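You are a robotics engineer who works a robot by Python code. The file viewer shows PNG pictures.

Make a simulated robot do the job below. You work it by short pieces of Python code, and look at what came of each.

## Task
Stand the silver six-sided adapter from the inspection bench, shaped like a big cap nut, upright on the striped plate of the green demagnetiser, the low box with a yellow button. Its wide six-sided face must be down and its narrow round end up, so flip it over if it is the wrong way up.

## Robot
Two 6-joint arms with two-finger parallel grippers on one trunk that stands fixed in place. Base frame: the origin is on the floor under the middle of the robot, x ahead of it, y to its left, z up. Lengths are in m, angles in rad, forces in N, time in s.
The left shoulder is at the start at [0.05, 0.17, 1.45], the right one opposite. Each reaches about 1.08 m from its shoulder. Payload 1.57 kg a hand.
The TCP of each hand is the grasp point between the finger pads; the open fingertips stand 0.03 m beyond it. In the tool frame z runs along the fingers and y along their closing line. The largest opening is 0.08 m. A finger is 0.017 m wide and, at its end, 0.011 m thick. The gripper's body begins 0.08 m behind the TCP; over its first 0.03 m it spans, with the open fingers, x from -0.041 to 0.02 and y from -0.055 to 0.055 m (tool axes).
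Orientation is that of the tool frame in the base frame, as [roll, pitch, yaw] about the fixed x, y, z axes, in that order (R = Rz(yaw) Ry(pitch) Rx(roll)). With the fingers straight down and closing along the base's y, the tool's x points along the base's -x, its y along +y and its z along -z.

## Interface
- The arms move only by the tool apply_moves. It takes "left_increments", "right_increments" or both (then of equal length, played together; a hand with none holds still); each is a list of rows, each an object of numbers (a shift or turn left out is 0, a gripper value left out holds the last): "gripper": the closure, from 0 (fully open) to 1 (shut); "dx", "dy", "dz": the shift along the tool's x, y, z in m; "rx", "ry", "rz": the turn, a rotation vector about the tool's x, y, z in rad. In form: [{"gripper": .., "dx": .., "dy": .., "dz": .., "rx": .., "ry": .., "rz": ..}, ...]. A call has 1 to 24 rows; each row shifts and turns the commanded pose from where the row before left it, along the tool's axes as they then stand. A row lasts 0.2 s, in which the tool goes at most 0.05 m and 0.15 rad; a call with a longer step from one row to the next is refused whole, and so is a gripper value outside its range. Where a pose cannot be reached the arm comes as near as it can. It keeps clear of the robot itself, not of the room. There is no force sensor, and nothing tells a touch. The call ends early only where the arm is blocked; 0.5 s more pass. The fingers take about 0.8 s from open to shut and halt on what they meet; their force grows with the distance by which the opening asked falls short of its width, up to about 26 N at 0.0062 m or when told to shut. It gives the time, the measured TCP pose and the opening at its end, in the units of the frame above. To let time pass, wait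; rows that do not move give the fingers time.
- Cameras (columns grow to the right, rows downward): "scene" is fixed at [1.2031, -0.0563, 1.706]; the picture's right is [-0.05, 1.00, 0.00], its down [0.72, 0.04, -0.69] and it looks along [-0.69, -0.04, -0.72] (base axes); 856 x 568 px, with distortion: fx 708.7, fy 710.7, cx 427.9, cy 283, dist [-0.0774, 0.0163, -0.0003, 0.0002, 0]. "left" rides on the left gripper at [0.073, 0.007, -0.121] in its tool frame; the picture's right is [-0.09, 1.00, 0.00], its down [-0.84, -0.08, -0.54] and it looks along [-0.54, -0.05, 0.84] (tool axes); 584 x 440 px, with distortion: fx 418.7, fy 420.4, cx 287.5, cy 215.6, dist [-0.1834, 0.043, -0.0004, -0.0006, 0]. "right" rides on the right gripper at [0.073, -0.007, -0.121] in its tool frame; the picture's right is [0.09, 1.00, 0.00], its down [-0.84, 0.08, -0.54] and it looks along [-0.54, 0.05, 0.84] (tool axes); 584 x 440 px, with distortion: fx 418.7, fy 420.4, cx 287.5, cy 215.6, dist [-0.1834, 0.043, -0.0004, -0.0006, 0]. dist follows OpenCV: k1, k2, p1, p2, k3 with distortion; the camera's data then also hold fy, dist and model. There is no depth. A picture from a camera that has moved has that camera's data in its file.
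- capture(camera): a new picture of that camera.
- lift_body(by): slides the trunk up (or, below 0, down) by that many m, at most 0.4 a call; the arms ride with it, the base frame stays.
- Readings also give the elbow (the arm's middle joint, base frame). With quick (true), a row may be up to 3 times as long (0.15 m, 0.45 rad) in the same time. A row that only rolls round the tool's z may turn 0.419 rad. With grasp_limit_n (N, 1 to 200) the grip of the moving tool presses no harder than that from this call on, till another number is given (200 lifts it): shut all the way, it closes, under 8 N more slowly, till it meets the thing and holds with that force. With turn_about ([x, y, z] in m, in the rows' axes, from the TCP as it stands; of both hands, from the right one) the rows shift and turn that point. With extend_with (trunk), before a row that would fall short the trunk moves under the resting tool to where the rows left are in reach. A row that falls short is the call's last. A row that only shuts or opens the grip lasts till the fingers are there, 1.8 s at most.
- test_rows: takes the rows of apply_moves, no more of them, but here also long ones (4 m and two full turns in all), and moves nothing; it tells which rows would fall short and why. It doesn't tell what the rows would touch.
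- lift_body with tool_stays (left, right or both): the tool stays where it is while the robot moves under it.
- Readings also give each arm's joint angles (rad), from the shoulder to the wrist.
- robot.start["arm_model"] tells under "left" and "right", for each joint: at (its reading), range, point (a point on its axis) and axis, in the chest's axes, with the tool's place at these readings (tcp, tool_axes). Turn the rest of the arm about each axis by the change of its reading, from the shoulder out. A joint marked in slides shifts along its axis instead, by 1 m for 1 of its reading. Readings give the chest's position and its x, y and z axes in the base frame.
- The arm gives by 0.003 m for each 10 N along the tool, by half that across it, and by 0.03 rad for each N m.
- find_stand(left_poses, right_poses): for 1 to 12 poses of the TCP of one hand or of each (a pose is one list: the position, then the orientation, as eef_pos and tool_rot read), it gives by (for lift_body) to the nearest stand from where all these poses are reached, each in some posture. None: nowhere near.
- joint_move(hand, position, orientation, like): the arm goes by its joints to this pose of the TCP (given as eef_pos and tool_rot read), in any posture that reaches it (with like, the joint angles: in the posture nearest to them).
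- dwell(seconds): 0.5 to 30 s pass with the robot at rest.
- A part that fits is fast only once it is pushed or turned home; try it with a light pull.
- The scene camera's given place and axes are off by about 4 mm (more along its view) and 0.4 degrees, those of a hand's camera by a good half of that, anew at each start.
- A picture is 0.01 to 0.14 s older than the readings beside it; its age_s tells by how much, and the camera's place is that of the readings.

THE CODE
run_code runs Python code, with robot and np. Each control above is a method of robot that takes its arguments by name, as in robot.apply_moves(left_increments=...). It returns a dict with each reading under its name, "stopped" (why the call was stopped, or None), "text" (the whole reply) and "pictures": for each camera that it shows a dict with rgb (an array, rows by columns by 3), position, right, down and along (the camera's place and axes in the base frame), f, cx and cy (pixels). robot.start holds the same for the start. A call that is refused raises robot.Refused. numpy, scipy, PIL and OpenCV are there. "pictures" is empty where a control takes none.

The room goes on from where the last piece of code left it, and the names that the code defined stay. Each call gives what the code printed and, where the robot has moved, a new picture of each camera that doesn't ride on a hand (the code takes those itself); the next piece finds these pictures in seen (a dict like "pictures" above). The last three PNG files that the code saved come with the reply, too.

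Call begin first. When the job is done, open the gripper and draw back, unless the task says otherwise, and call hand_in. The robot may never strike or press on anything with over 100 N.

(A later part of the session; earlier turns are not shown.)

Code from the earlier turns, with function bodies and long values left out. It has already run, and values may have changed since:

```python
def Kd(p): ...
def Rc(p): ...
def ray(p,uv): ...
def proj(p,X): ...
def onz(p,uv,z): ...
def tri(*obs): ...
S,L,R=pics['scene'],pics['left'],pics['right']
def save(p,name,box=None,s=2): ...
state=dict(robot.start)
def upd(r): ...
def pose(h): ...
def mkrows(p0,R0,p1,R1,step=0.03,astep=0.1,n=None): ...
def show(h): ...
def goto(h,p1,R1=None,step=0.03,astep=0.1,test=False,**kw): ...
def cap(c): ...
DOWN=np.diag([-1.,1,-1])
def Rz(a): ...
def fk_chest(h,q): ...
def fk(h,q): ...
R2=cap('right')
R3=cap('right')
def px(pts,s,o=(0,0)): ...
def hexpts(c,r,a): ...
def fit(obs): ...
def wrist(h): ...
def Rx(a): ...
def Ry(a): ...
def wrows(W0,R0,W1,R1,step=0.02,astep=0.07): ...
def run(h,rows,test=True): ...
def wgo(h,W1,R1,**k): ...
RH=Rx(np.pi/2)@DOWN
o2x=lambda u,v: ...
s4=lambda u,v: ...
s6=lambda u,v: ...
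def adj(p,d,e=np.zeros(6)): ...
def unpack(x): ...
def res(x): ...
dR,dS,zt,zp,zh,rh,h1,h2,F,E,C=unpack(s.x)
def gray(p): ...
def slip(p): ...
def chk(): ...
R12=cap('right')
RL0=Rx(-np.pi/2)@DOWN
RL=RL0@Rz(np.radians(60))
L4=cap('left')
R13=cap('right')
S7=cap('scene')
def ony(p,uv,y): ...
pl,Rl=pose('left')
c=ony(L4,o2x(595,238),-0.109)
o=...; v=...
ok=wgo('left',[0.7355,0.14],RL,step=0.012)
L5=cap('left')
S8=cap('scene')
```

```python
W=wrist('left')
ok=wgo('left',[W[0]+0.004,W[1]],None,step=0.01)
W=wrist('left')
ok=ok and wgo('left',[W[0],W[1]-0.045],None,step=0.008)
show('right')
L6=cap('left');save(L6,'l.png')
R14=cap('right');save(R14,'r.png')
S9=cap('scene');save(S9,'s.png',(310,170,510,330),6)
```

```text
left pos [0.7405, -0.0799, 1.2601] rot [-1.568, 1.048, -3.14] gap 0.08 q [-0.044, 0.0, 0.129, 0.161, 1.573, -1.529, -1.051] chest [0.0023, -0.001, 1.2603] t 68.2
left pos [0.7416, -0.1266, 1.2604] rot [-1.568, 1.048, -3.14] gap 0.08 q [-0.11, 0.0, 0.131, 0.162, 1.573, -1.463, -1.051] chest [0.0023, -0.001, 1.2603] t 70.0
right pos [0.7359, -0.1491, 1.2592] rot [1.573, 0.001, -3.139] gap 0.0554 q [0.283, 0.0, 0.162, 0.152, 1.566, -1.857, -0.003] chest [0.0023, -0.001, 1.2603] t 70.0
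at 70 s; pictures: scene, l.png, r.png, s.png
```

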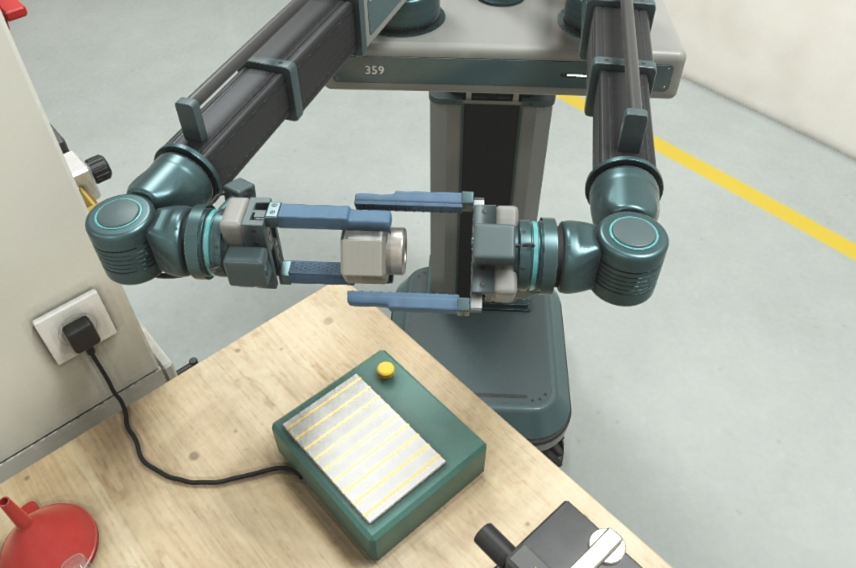

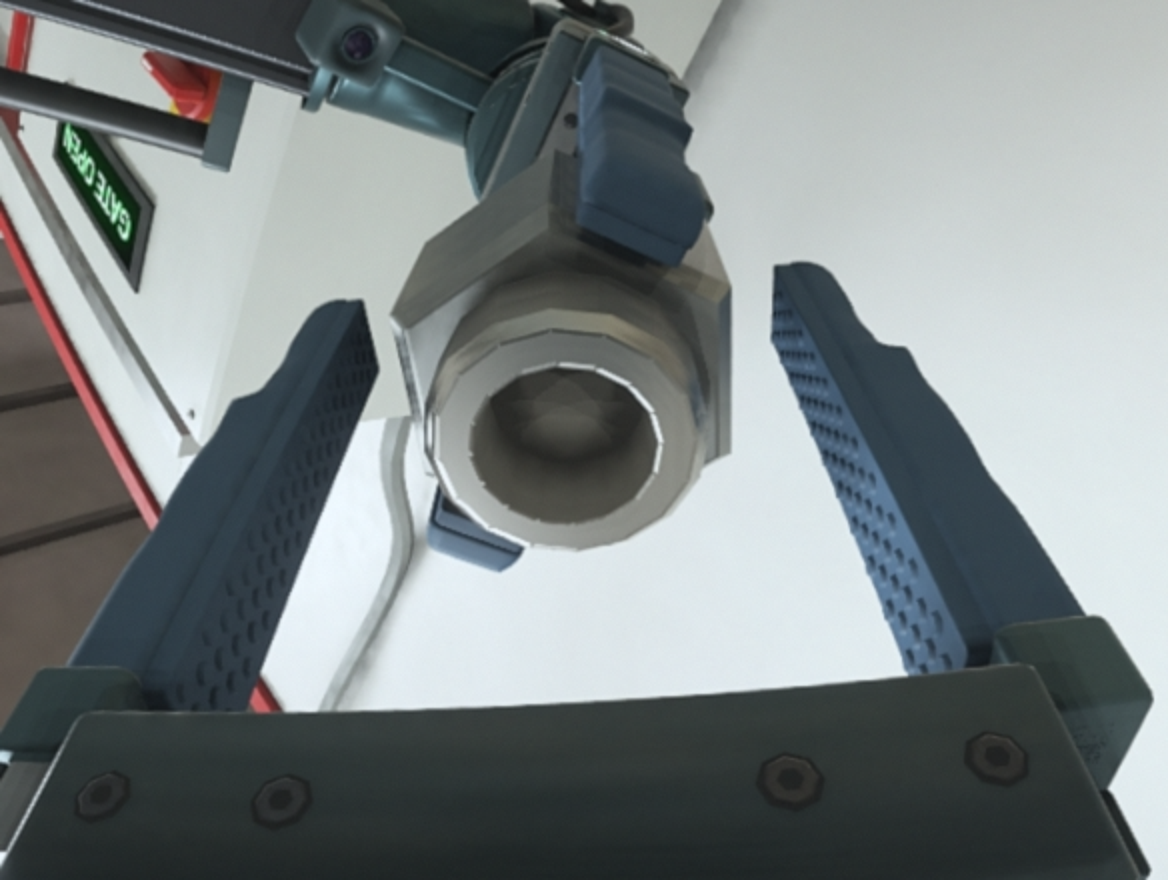

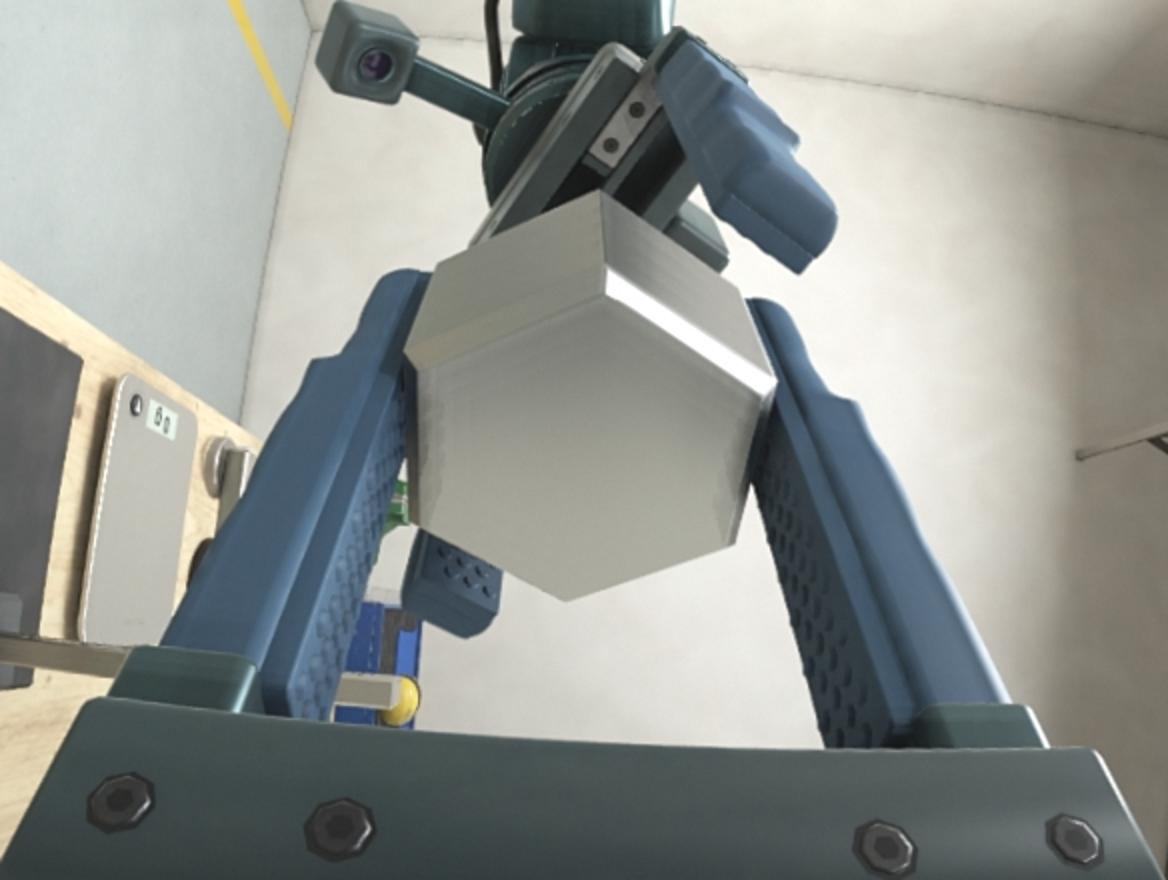

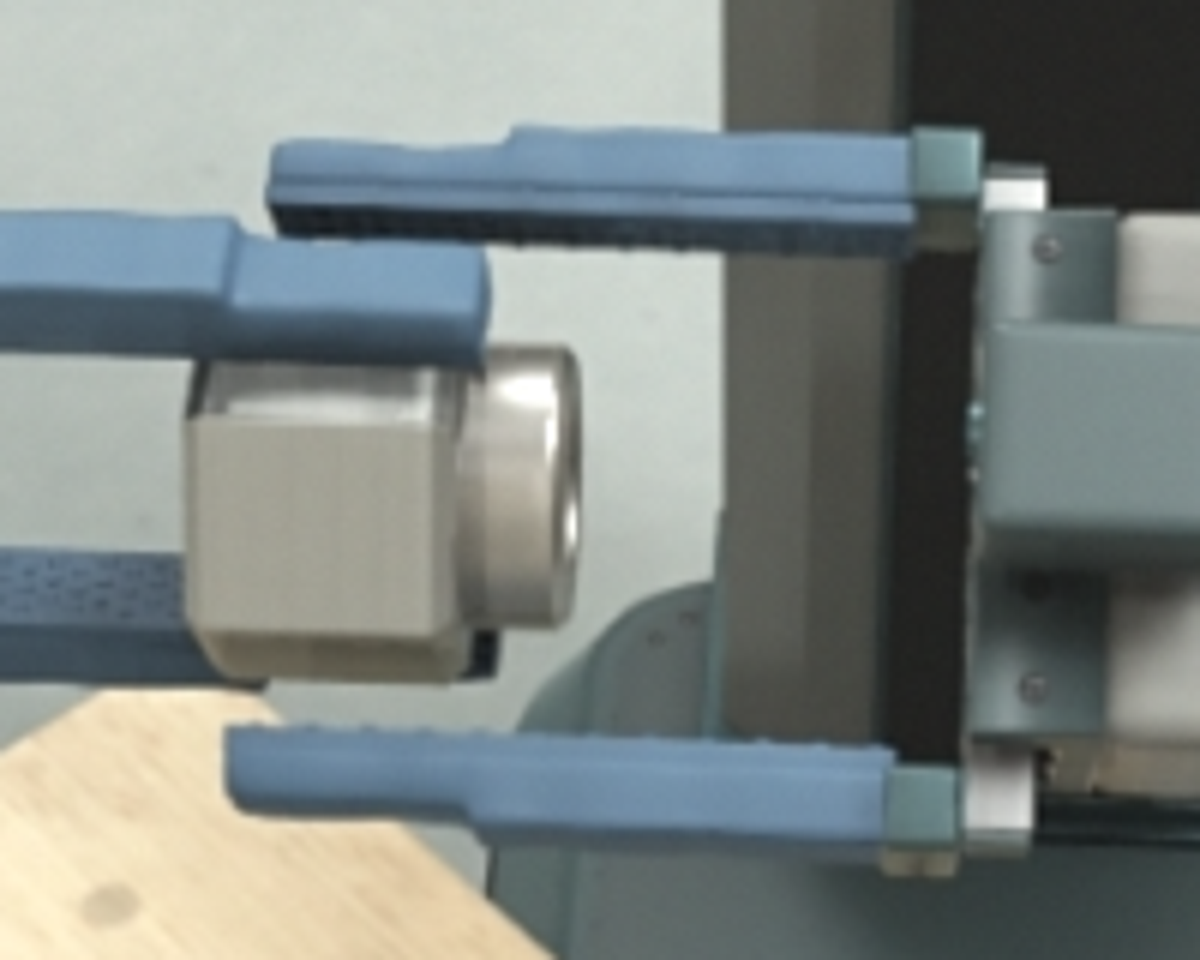

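```python
p,Rl=pose('left');d=Rl.T@np.array([-0.001,-0.003,0])
ok=run('left',[dict(dx=float(d[0]),dy=float(d[1]),dz=float(d[2]))])
r=upd(robot.apply_moves(left_increments=[{'gripper':0.22}]));show('left')
L7=cap('left');save(L7,'l0.png')
r=upd(robot.apply_moves(left_increments=[{'gripper':1.0},{},{}]));show('left');show('right')
L8=cap('left');save(L8,'l.png')
R15=cap('right');save(R15,'r.png')
S10=cap('scene');save(S10,'s.png',(310,170,510,330),6)
```

```text
left pos [0.7399, -0.1291, 1.261] rot [-1.568, 1.049, -3.14] gap 0.08 q [-0.113, 0.0, 0.129, 0.161, 1.573, -1.459, -1.051] chest [0.0023, -0.0011, 1.2603] t 70.7
left pos [0.739, -0.1292, 1.2591] rot [-1.567, 1.048, 3.141] gap 0.0624 q [-0.115, 0.0, 0.131, 0.161, 1.573, -1.457, -1.049] chest [0.0023, -0.0011, 1.2603] t 71.6
left pos [0.7405, -0.1292, 1.2598] rot [-1.573, 1.046, 3.139] gap 0.0552 q [-0.113, 0.0, 0.131, 0.161, 1.571, -1.457, -1.047] chest [0.0023, -0.0011, 1.2603] t 72.9
right pos [0.7356, -0.15, 1.2592] rot [1.573, 0.0, 3.141] gap 0.0554 q [0.283, 0.0, 0.161, 0.15, 1.567, -1.854, -0.003] chest [0.0023, -0.0011, 1.2603] t 72.9
at 73 s; pictures: scene, l.png, r.png, s.png
```

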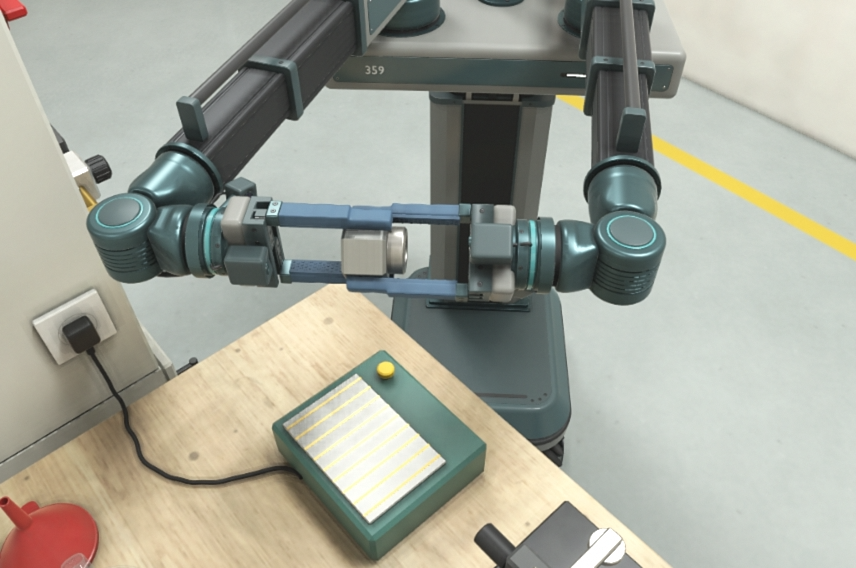

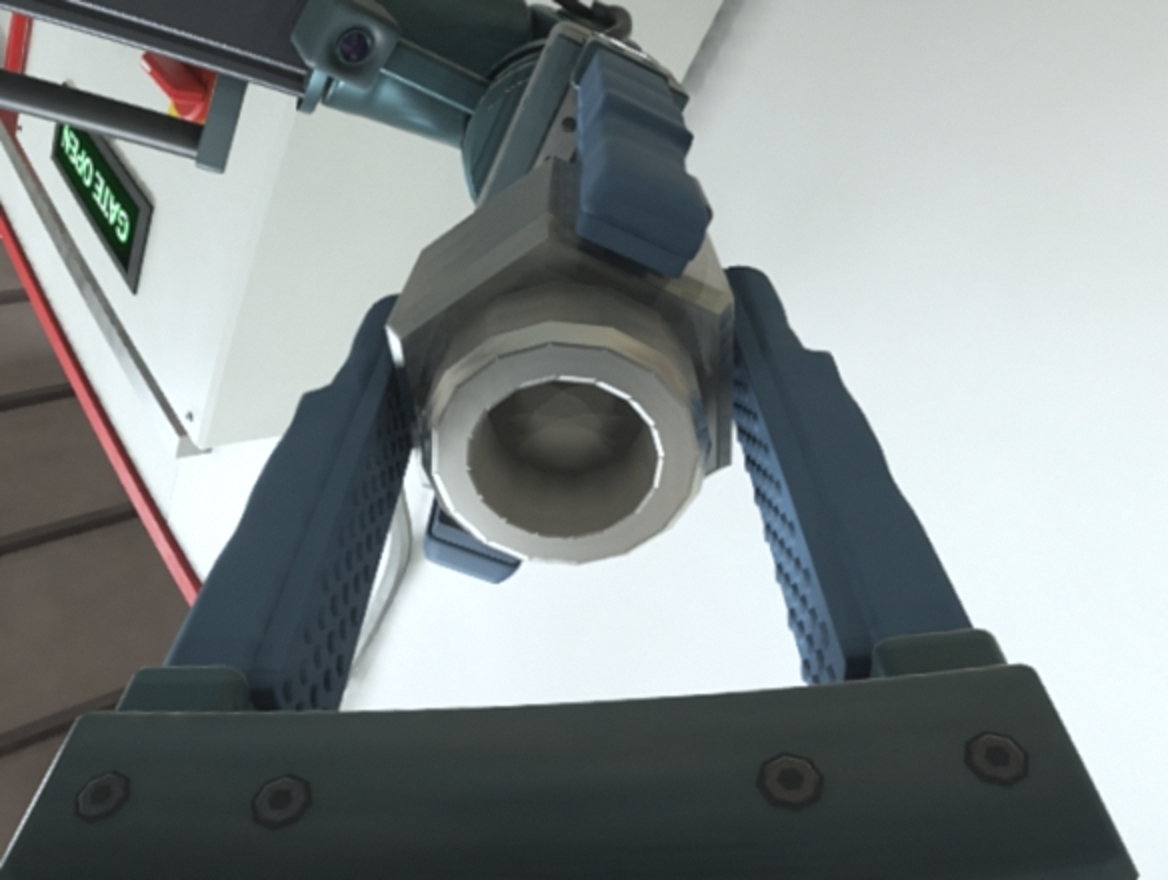

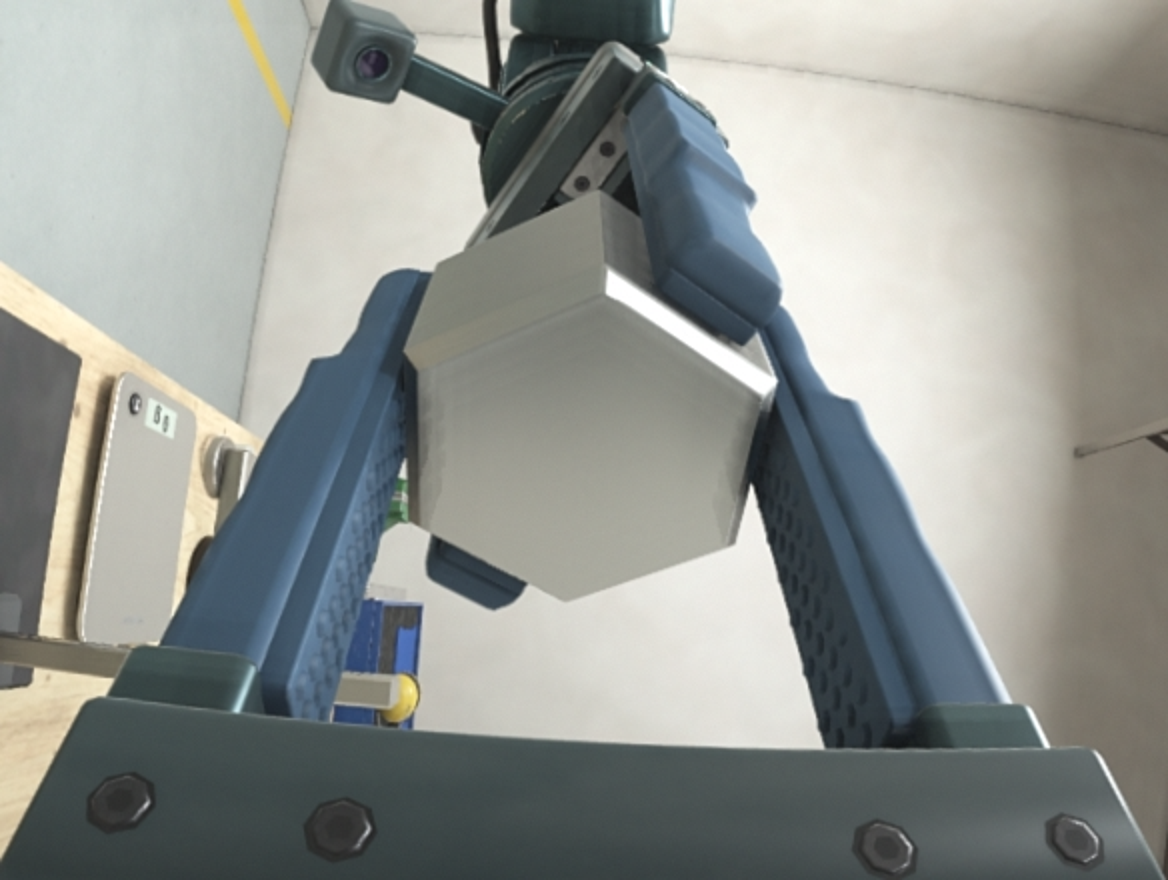

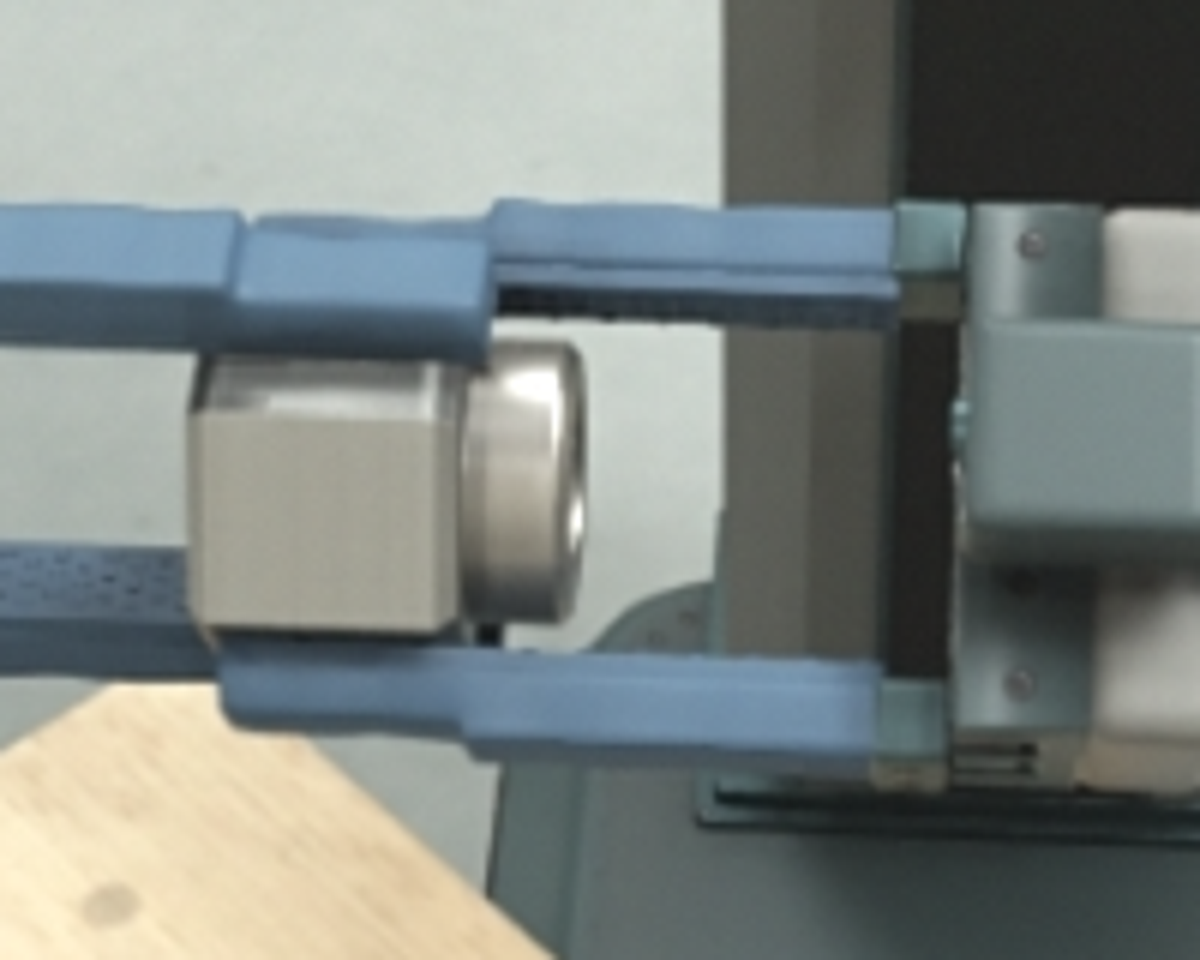

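```python
r=upd(robot.apply_moves(right_increments=[{'gripper':0.0},{}]));show('right');show('left')
L9=cap('left');save(L9,'l0.png')
if state['left_finger_gap']>0.05:
    W=wrist('right');ok=wgo('right',[W[0],W[1]-0.03],None,step=0.008)
    W=wrist('left');ok=ok and wgo('left',[W[0],W[1]+0.05],None,step=0.008)
L10=cap('left');save(L10,'l.png')
R16=cap('right');save(R16,'r.png')
S11=cap('scene');save(S11,'s.png',(330,170,530,330),6)
```

```text
right pos [0.7378, -0.1491, 1.2598] rot [1.576, -0.002, 3.14] gap 0.0799 q [0.283, 0.0, 0.162, 0.152, 1.567, -1.854, -0.002] chest [0.0023, -0.0011, 1.2603] t 74.3
left pos [0.7372, -0.1291, 1.2599] rot [-1.571, 1.042, 3.134] gap 0.0552 q [-0.113, 0.0, 0.131, 0.162, 1.571, -1.466, -1.047] chest [0.0023, -0.0011, 1.2603] t 74.3
right pos [0.7374, -0.1801, 1.259] rot [1.576, -0.002, 3.14] gap 0.0799 q [0.323, 0.0, 0.166, 0.155, 1.567, -1.892, -0.002] chest [0.0023, -0.0011, 1.2603] t 75.6
left pos [0.738, -0.0793, 1.259] rot [-1.576, 1.044, 3.13] gap 0.0552 q [-0.042, 0.0, 0.129, 0.159, 1.569, -1.538, -1.047] chest [0.0022, -0.0009, 1.2603] t 77.4
at 77 s; pictures: scene, l.png, r.png, s.png
```

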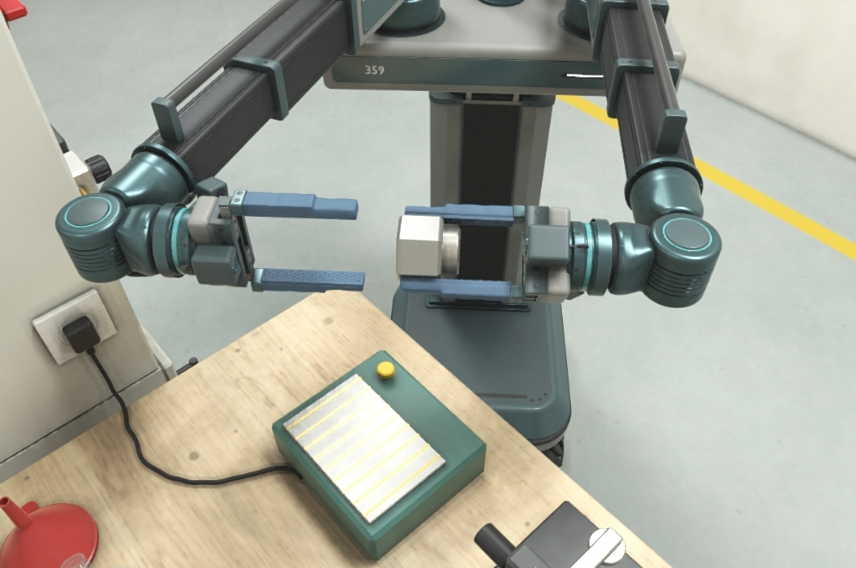

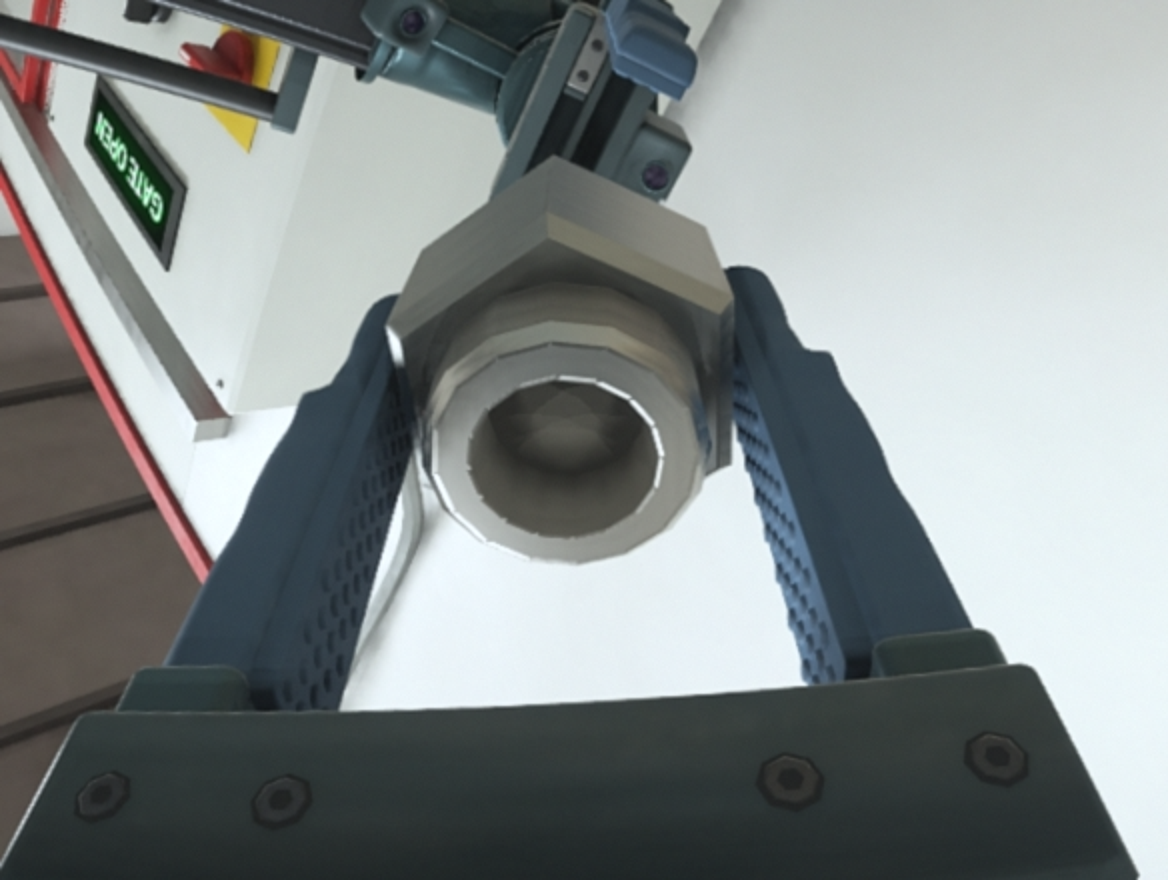

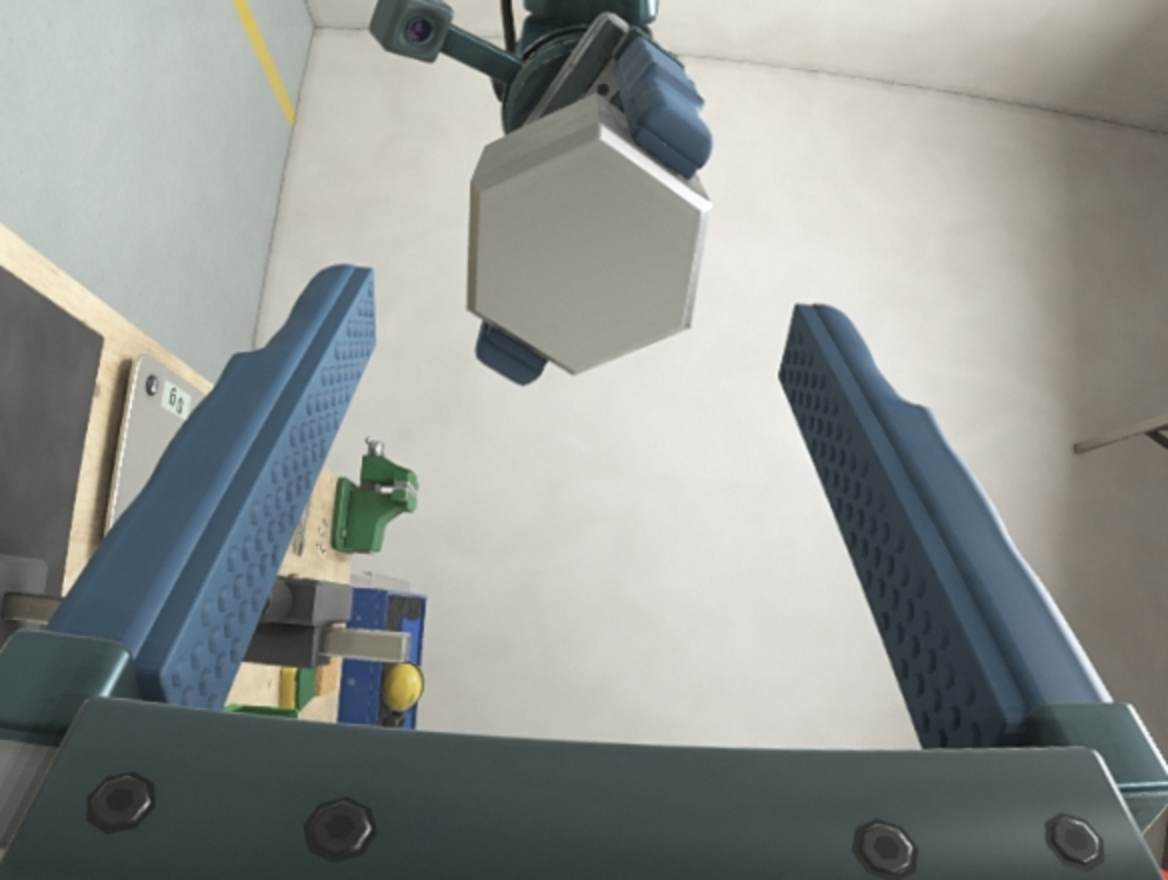

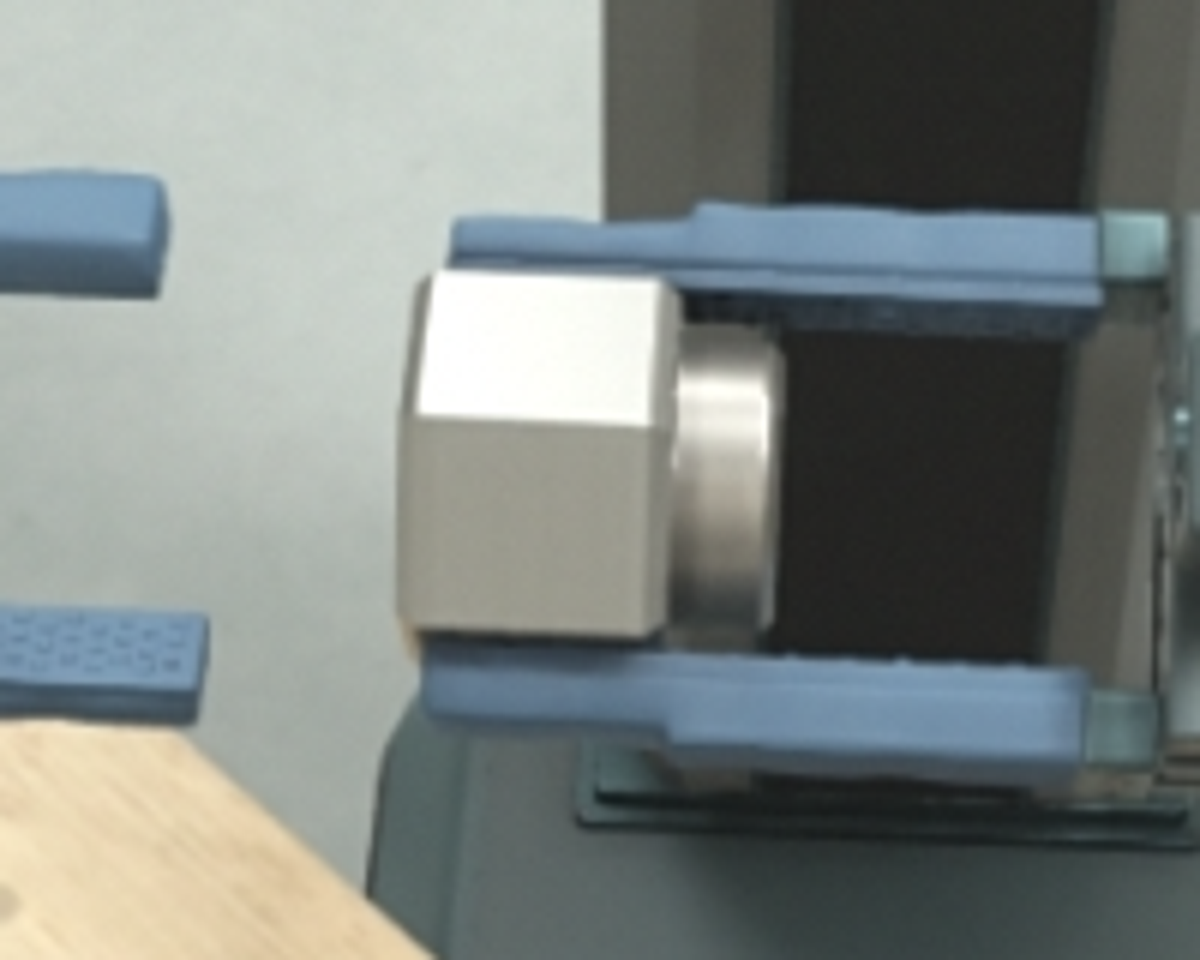

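```python
PC=F[5:9].mean(0);print('plate centre',PC)
ok=wgo('right',[0.62,-0.365],RH,step=0.02)
ok=ok and wgo('right',[0.54,-0.32],DOWN,astep=0.1)
RV=Rz(np.radians(25))@Ry(np.radians(-30))@DOWN
ok=ok and wgo('right',[0.48,-0.30],RV,astep=0.1)
def chkL():
    print('  gap',state['left_finger_gap']);return state['left_finger_gap']>0.05
ok=ok and wgo('left',[0.745,0.11],RL0,step=0.008,astep=0.06) and chkL()
for a,W in [(60,[0.76,0.03]),(30,[0.768,-0.055])]:
    ok=ok and wgo('left',W,Rx(-np.radians(a))@DOWN,step=0.008,astep=0.04) and chkL()
L11=cap('left');save(L11,'l.png')
R17=cap('right');save(R17,'r.png')
```

```text
plate centre [ 0.7683 -0.162 ]
right pos [0.6206, -0.1438, 1.2598] rot [1.567, 0.007, -3.136] gap 0.0799 q [0.328, 0.0, 0.106, 0.096, 1.574, -1.904, -0.007] chest [0.0017, 0.0004, 1.2605] t 79.2
right pos [0.5399, -0.3227, 1.0402] rot [3.141, -0.005, 3.141] gap 0.0799 q [0.302, 0.0, 0.061, 0.051, 0.0, -1.573, -0.3] chest [0.0017, 0.0004, 1.2605] t 82.7
right pos [0.5787, -0.2521, 1.0697] rot [-3.135, 0.527, -2.702] gap 0.0799 q [0.288, 0.0, 0.026, 0.017, 0.363, -1.18, -0.799] chest [0.0015, 0.0005, 1.2605] t 84.5
left pos [0.7458, -0.1096, 1.2602] rot [-1.569, 0.007, -3.14] gap 0.0552 q [-0.086, 0.0, 0.133, 0.162, 1.573, -1.484, -0.01] chest [0.0016, 0.0004, 1.2605] t 88.6
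  gap 0.0552
left pos [0.7591, -0.1613, 1.1482] rot [-2.096, -0.007, -3.14] gap 0.0552 q [-0.195, 0.0, 0.147, 0.175, 1.038, -1.405, 0.101] chest [0.0016, 0.0002, 1.2605] t 91.9
  gap 0.0552
left pos [0.7707, -0.1658, 1.0683] rot [-2.622, 0.006, -3.141] gap 0.0552 q [-0.304, 0.0, 0.162, 0.188, 0.499, -1.414, 0.26] chest [0.0013, -0.0009, 1.2618] t 95.0
  gap 0.0552
at 95 s; pictures: scene, l.png, r.png
```

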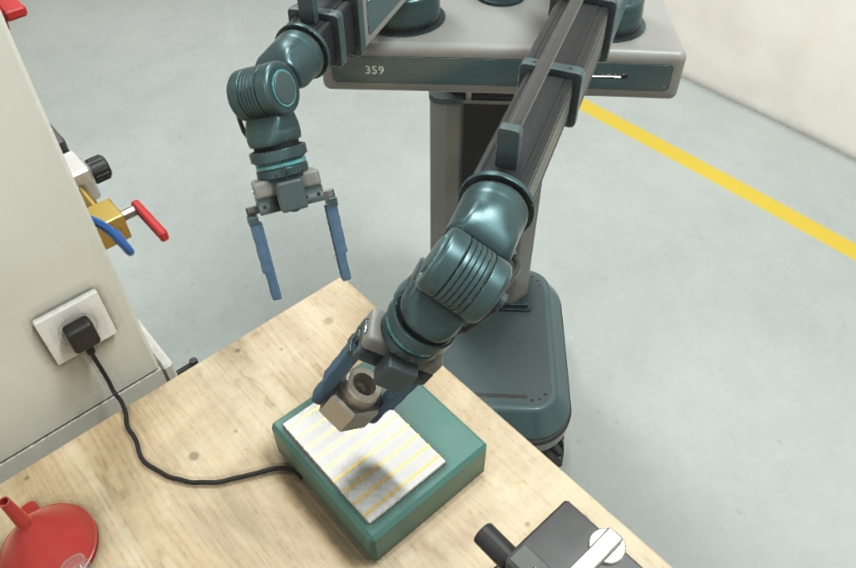

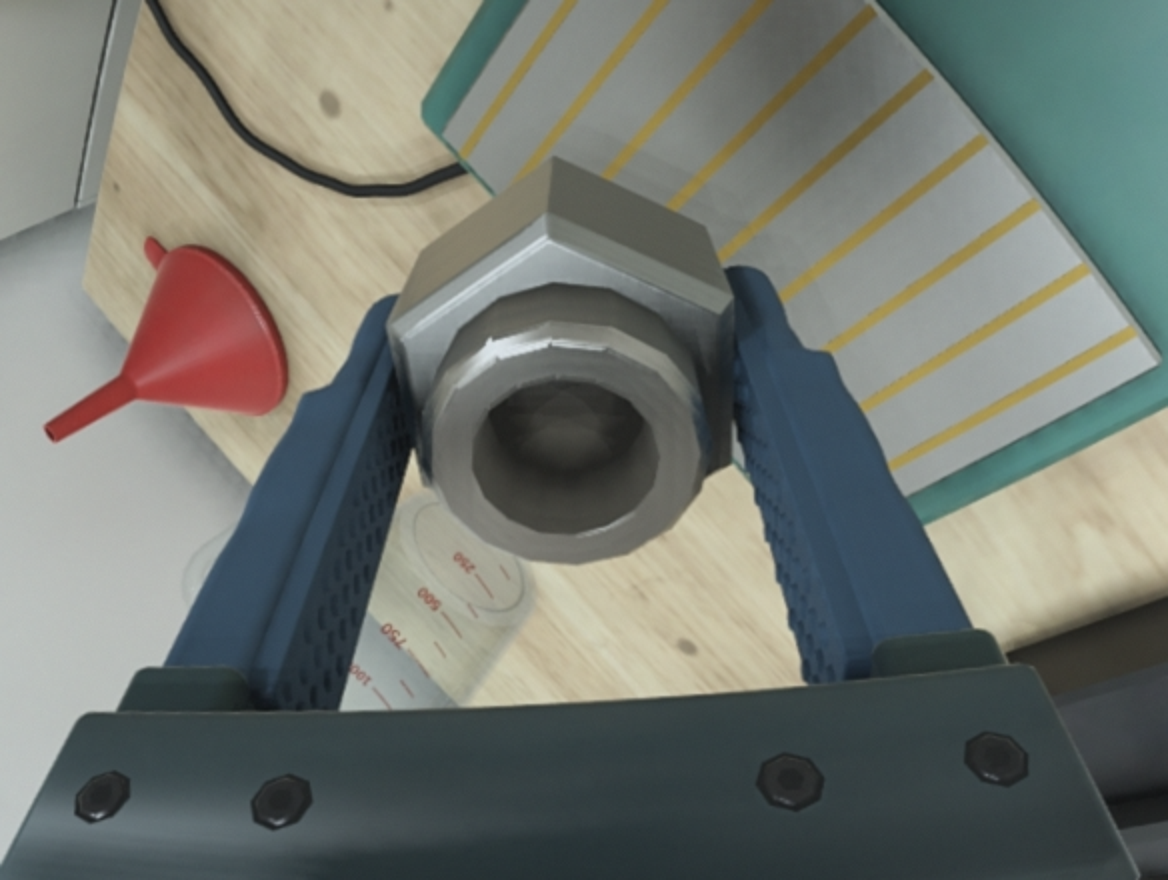

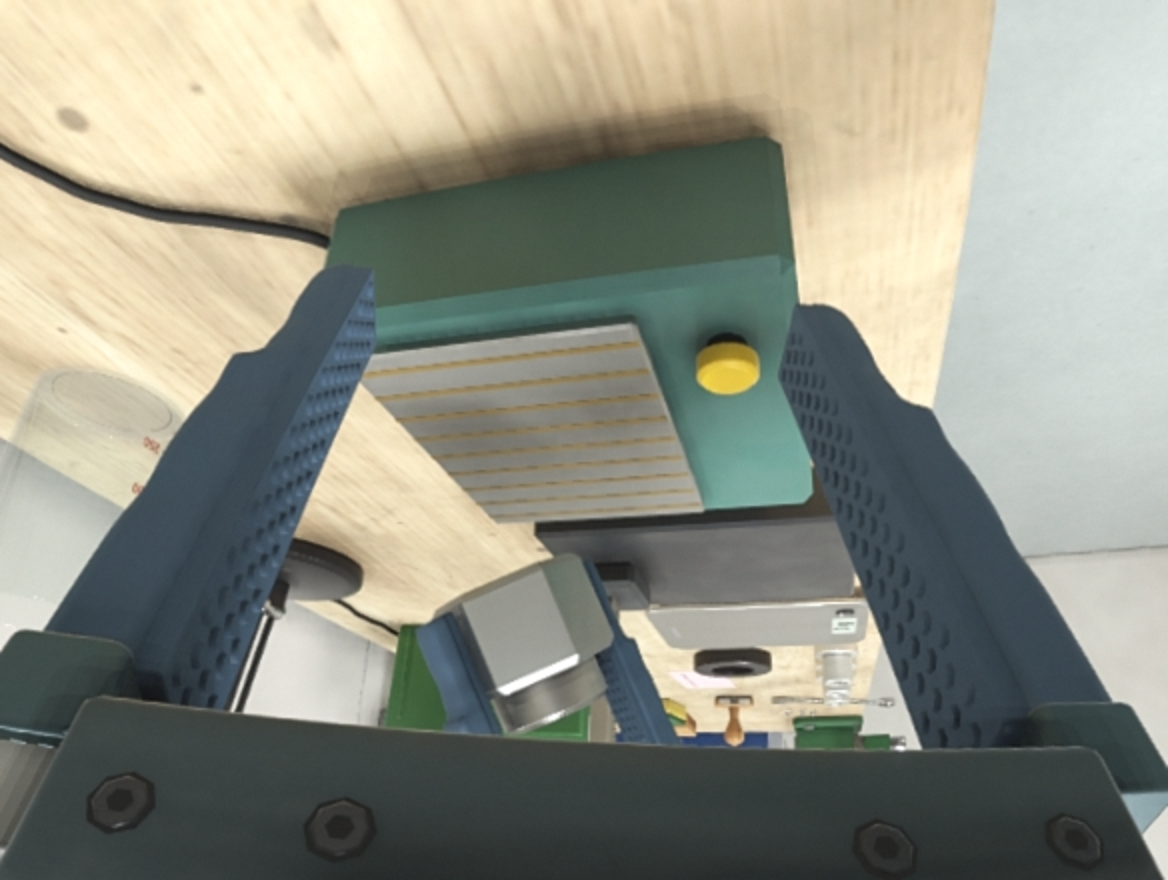

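```python
ok=wgo('left',PC,DOWN,step=0.008,astep=0.04) and chkL()
R18=cap('right');save(R18,'r0.png',(180,130,400,330),5)
if ok:
    for i in range(2):
        r=upd(robot.lift_body(by=-0.01));show('left')
L12=cap('left');save(L12,'l.png')
R19=cap('right');save(R19,'r.png',(180,130,400,330),5)
```

```text
left pos [0.7679, -0.1621, 1.04] rot [-3.101, 0.003, 3.139] gap 0.0552 q [-0.422, 0.0, 0.178, 0.206, 0.035, -1.55, 0.421] chest [0.0014, -0.001, 1.2618] t 98.2
  gap 0.0552
left pos [0.7661, -0.1607, 1.0293] rot [-3.099, 0.005, 3.139] gap 0.0552 q [-0.422, 0.0, 0.178, 0.204, 0.037, -1.55, 0.421] chest [0.0025, -0.0023, 1.251] t 99.0
left pos [0.7674, -0.1603, 1.0197] rot [-3.099, 0.005, 3.139] gap 0.0552 q [-0.422, 0.0, 0.178, 0.204, 0.037, -1.55, 0.421] chest [0.0024, -0.0014, 1.2407] t 99.9
at 100 s; pictures: scene, r0.png, l.png, r.png
```

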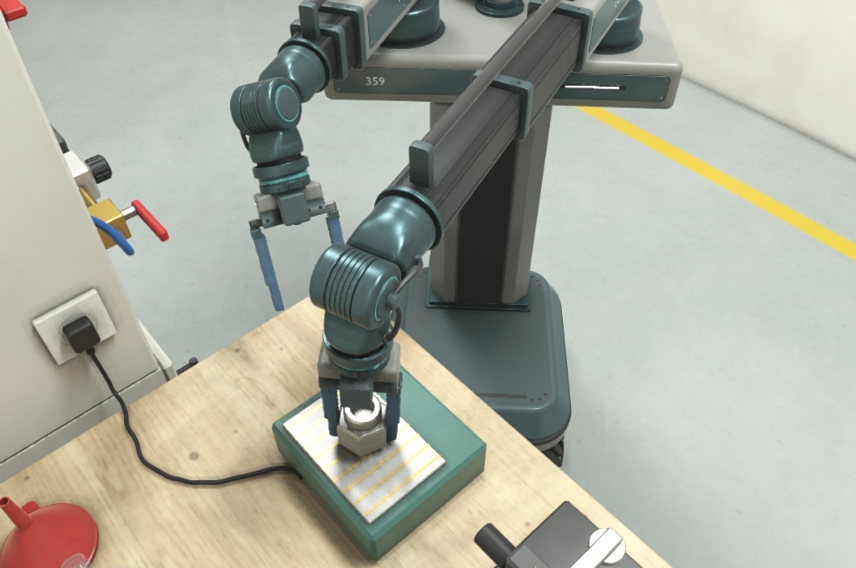

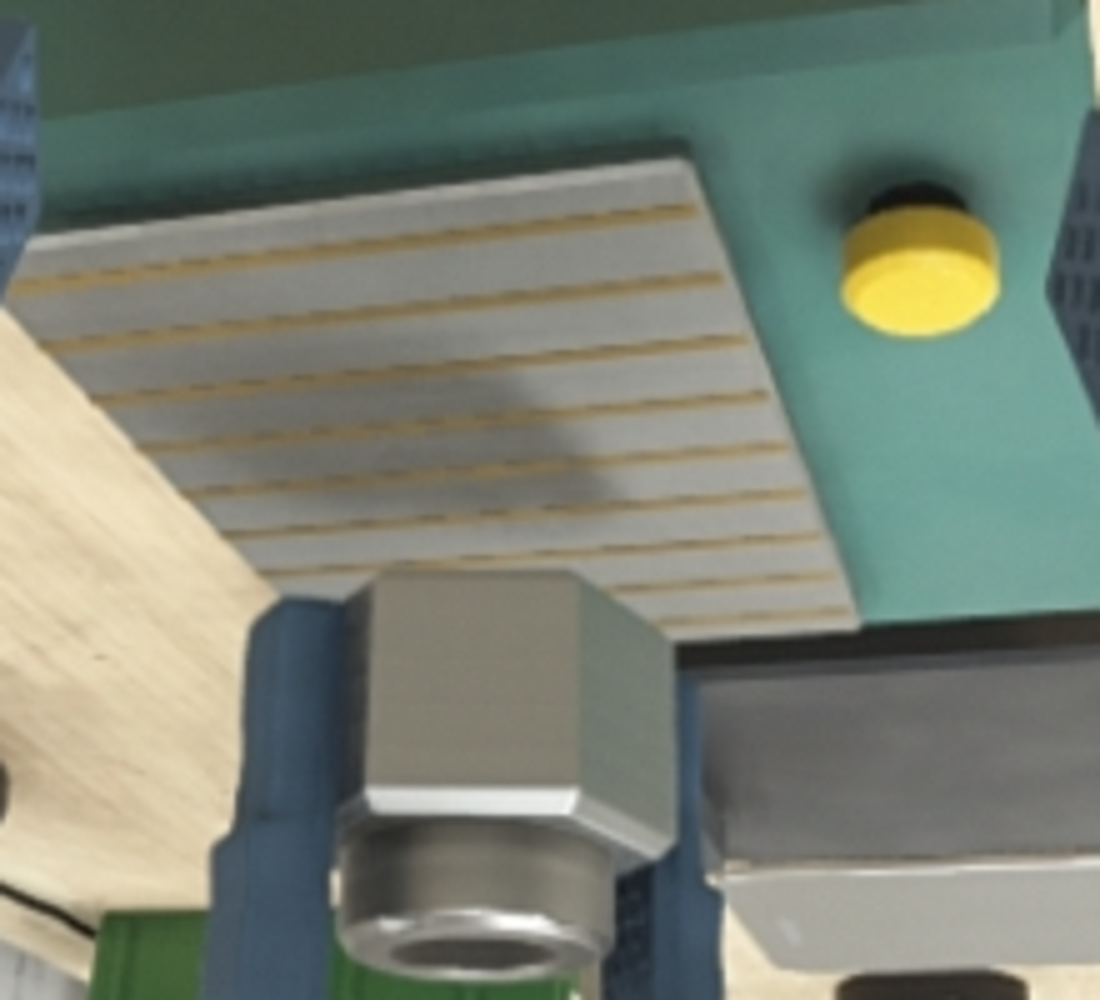

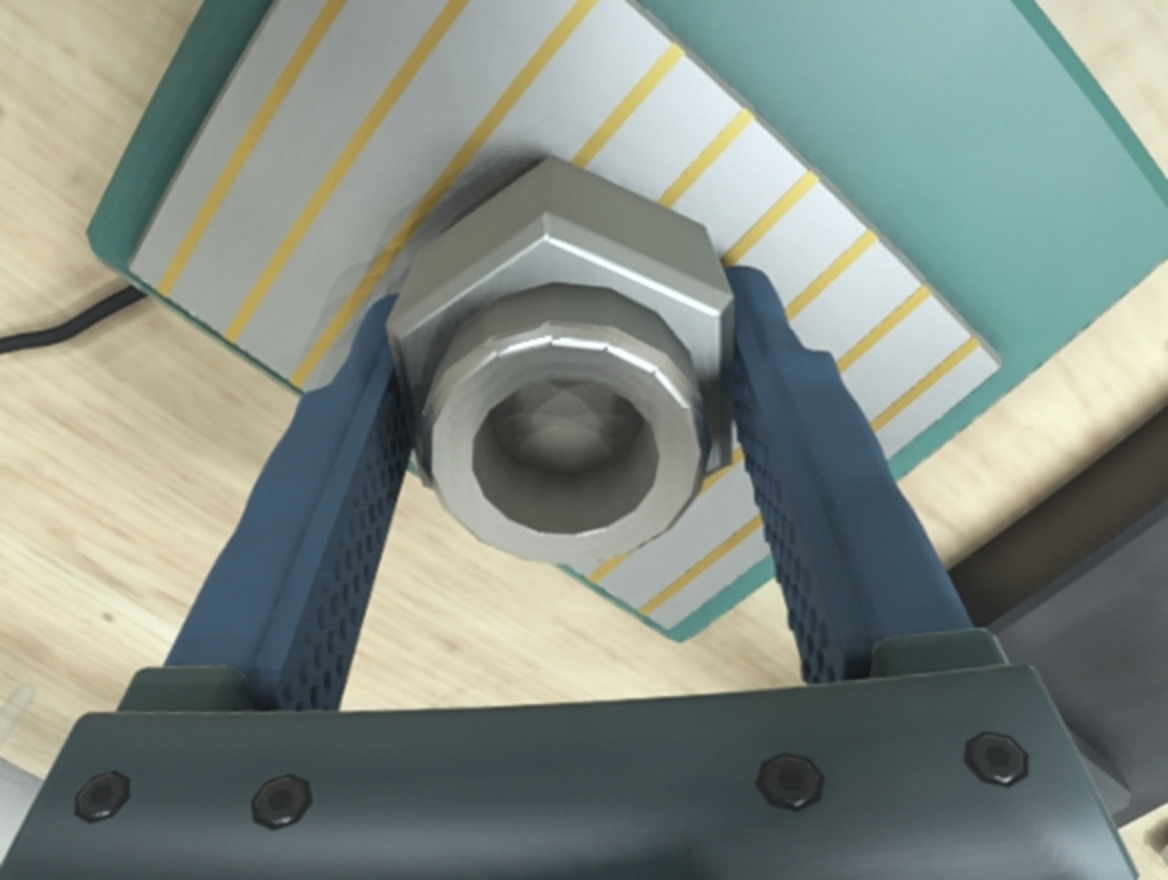

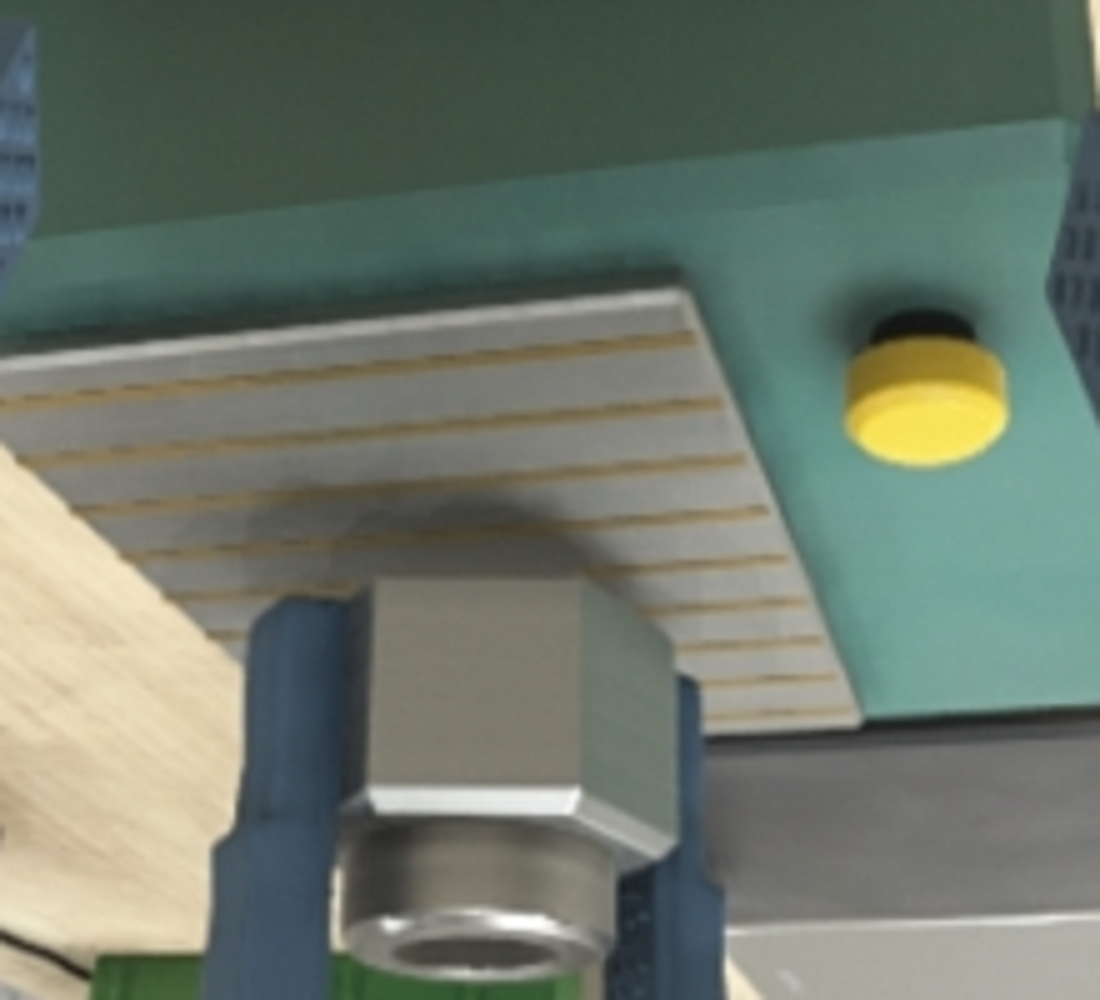

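```python
ok=wgo('left',PC,DOWN,step=0.004,astep=0.015)
r=upd(robot.dwell(seconds=0.5));show('left')
L13=cap('left');save(L13,'l.png')
R20=cap('right');save(R20,'r.png',(180,130,400,330),5)
```

```text
left pos [0.7682, -0.1633, 1.0193] rot [3.14, -0.003, -3.135] gap 0.0552 q [-0.435, 0.0, 0.182, 0.208, 0.0, -1.573, 0.44] chest [0.0025, -0.0015, 1.2407] t 100.9
left pos [0.7684, -0.163, 1.0194] rot [3.138, -0.004, -3.138] gap 0.0552 q [-0.433, 0.0, 0.182, 0.208, 0.0, -1.573, 0.436] chest [0.0025, -0.0014, 1.2407] t 101.4
at 101 s; pictures: scene, l.png, r.png
```

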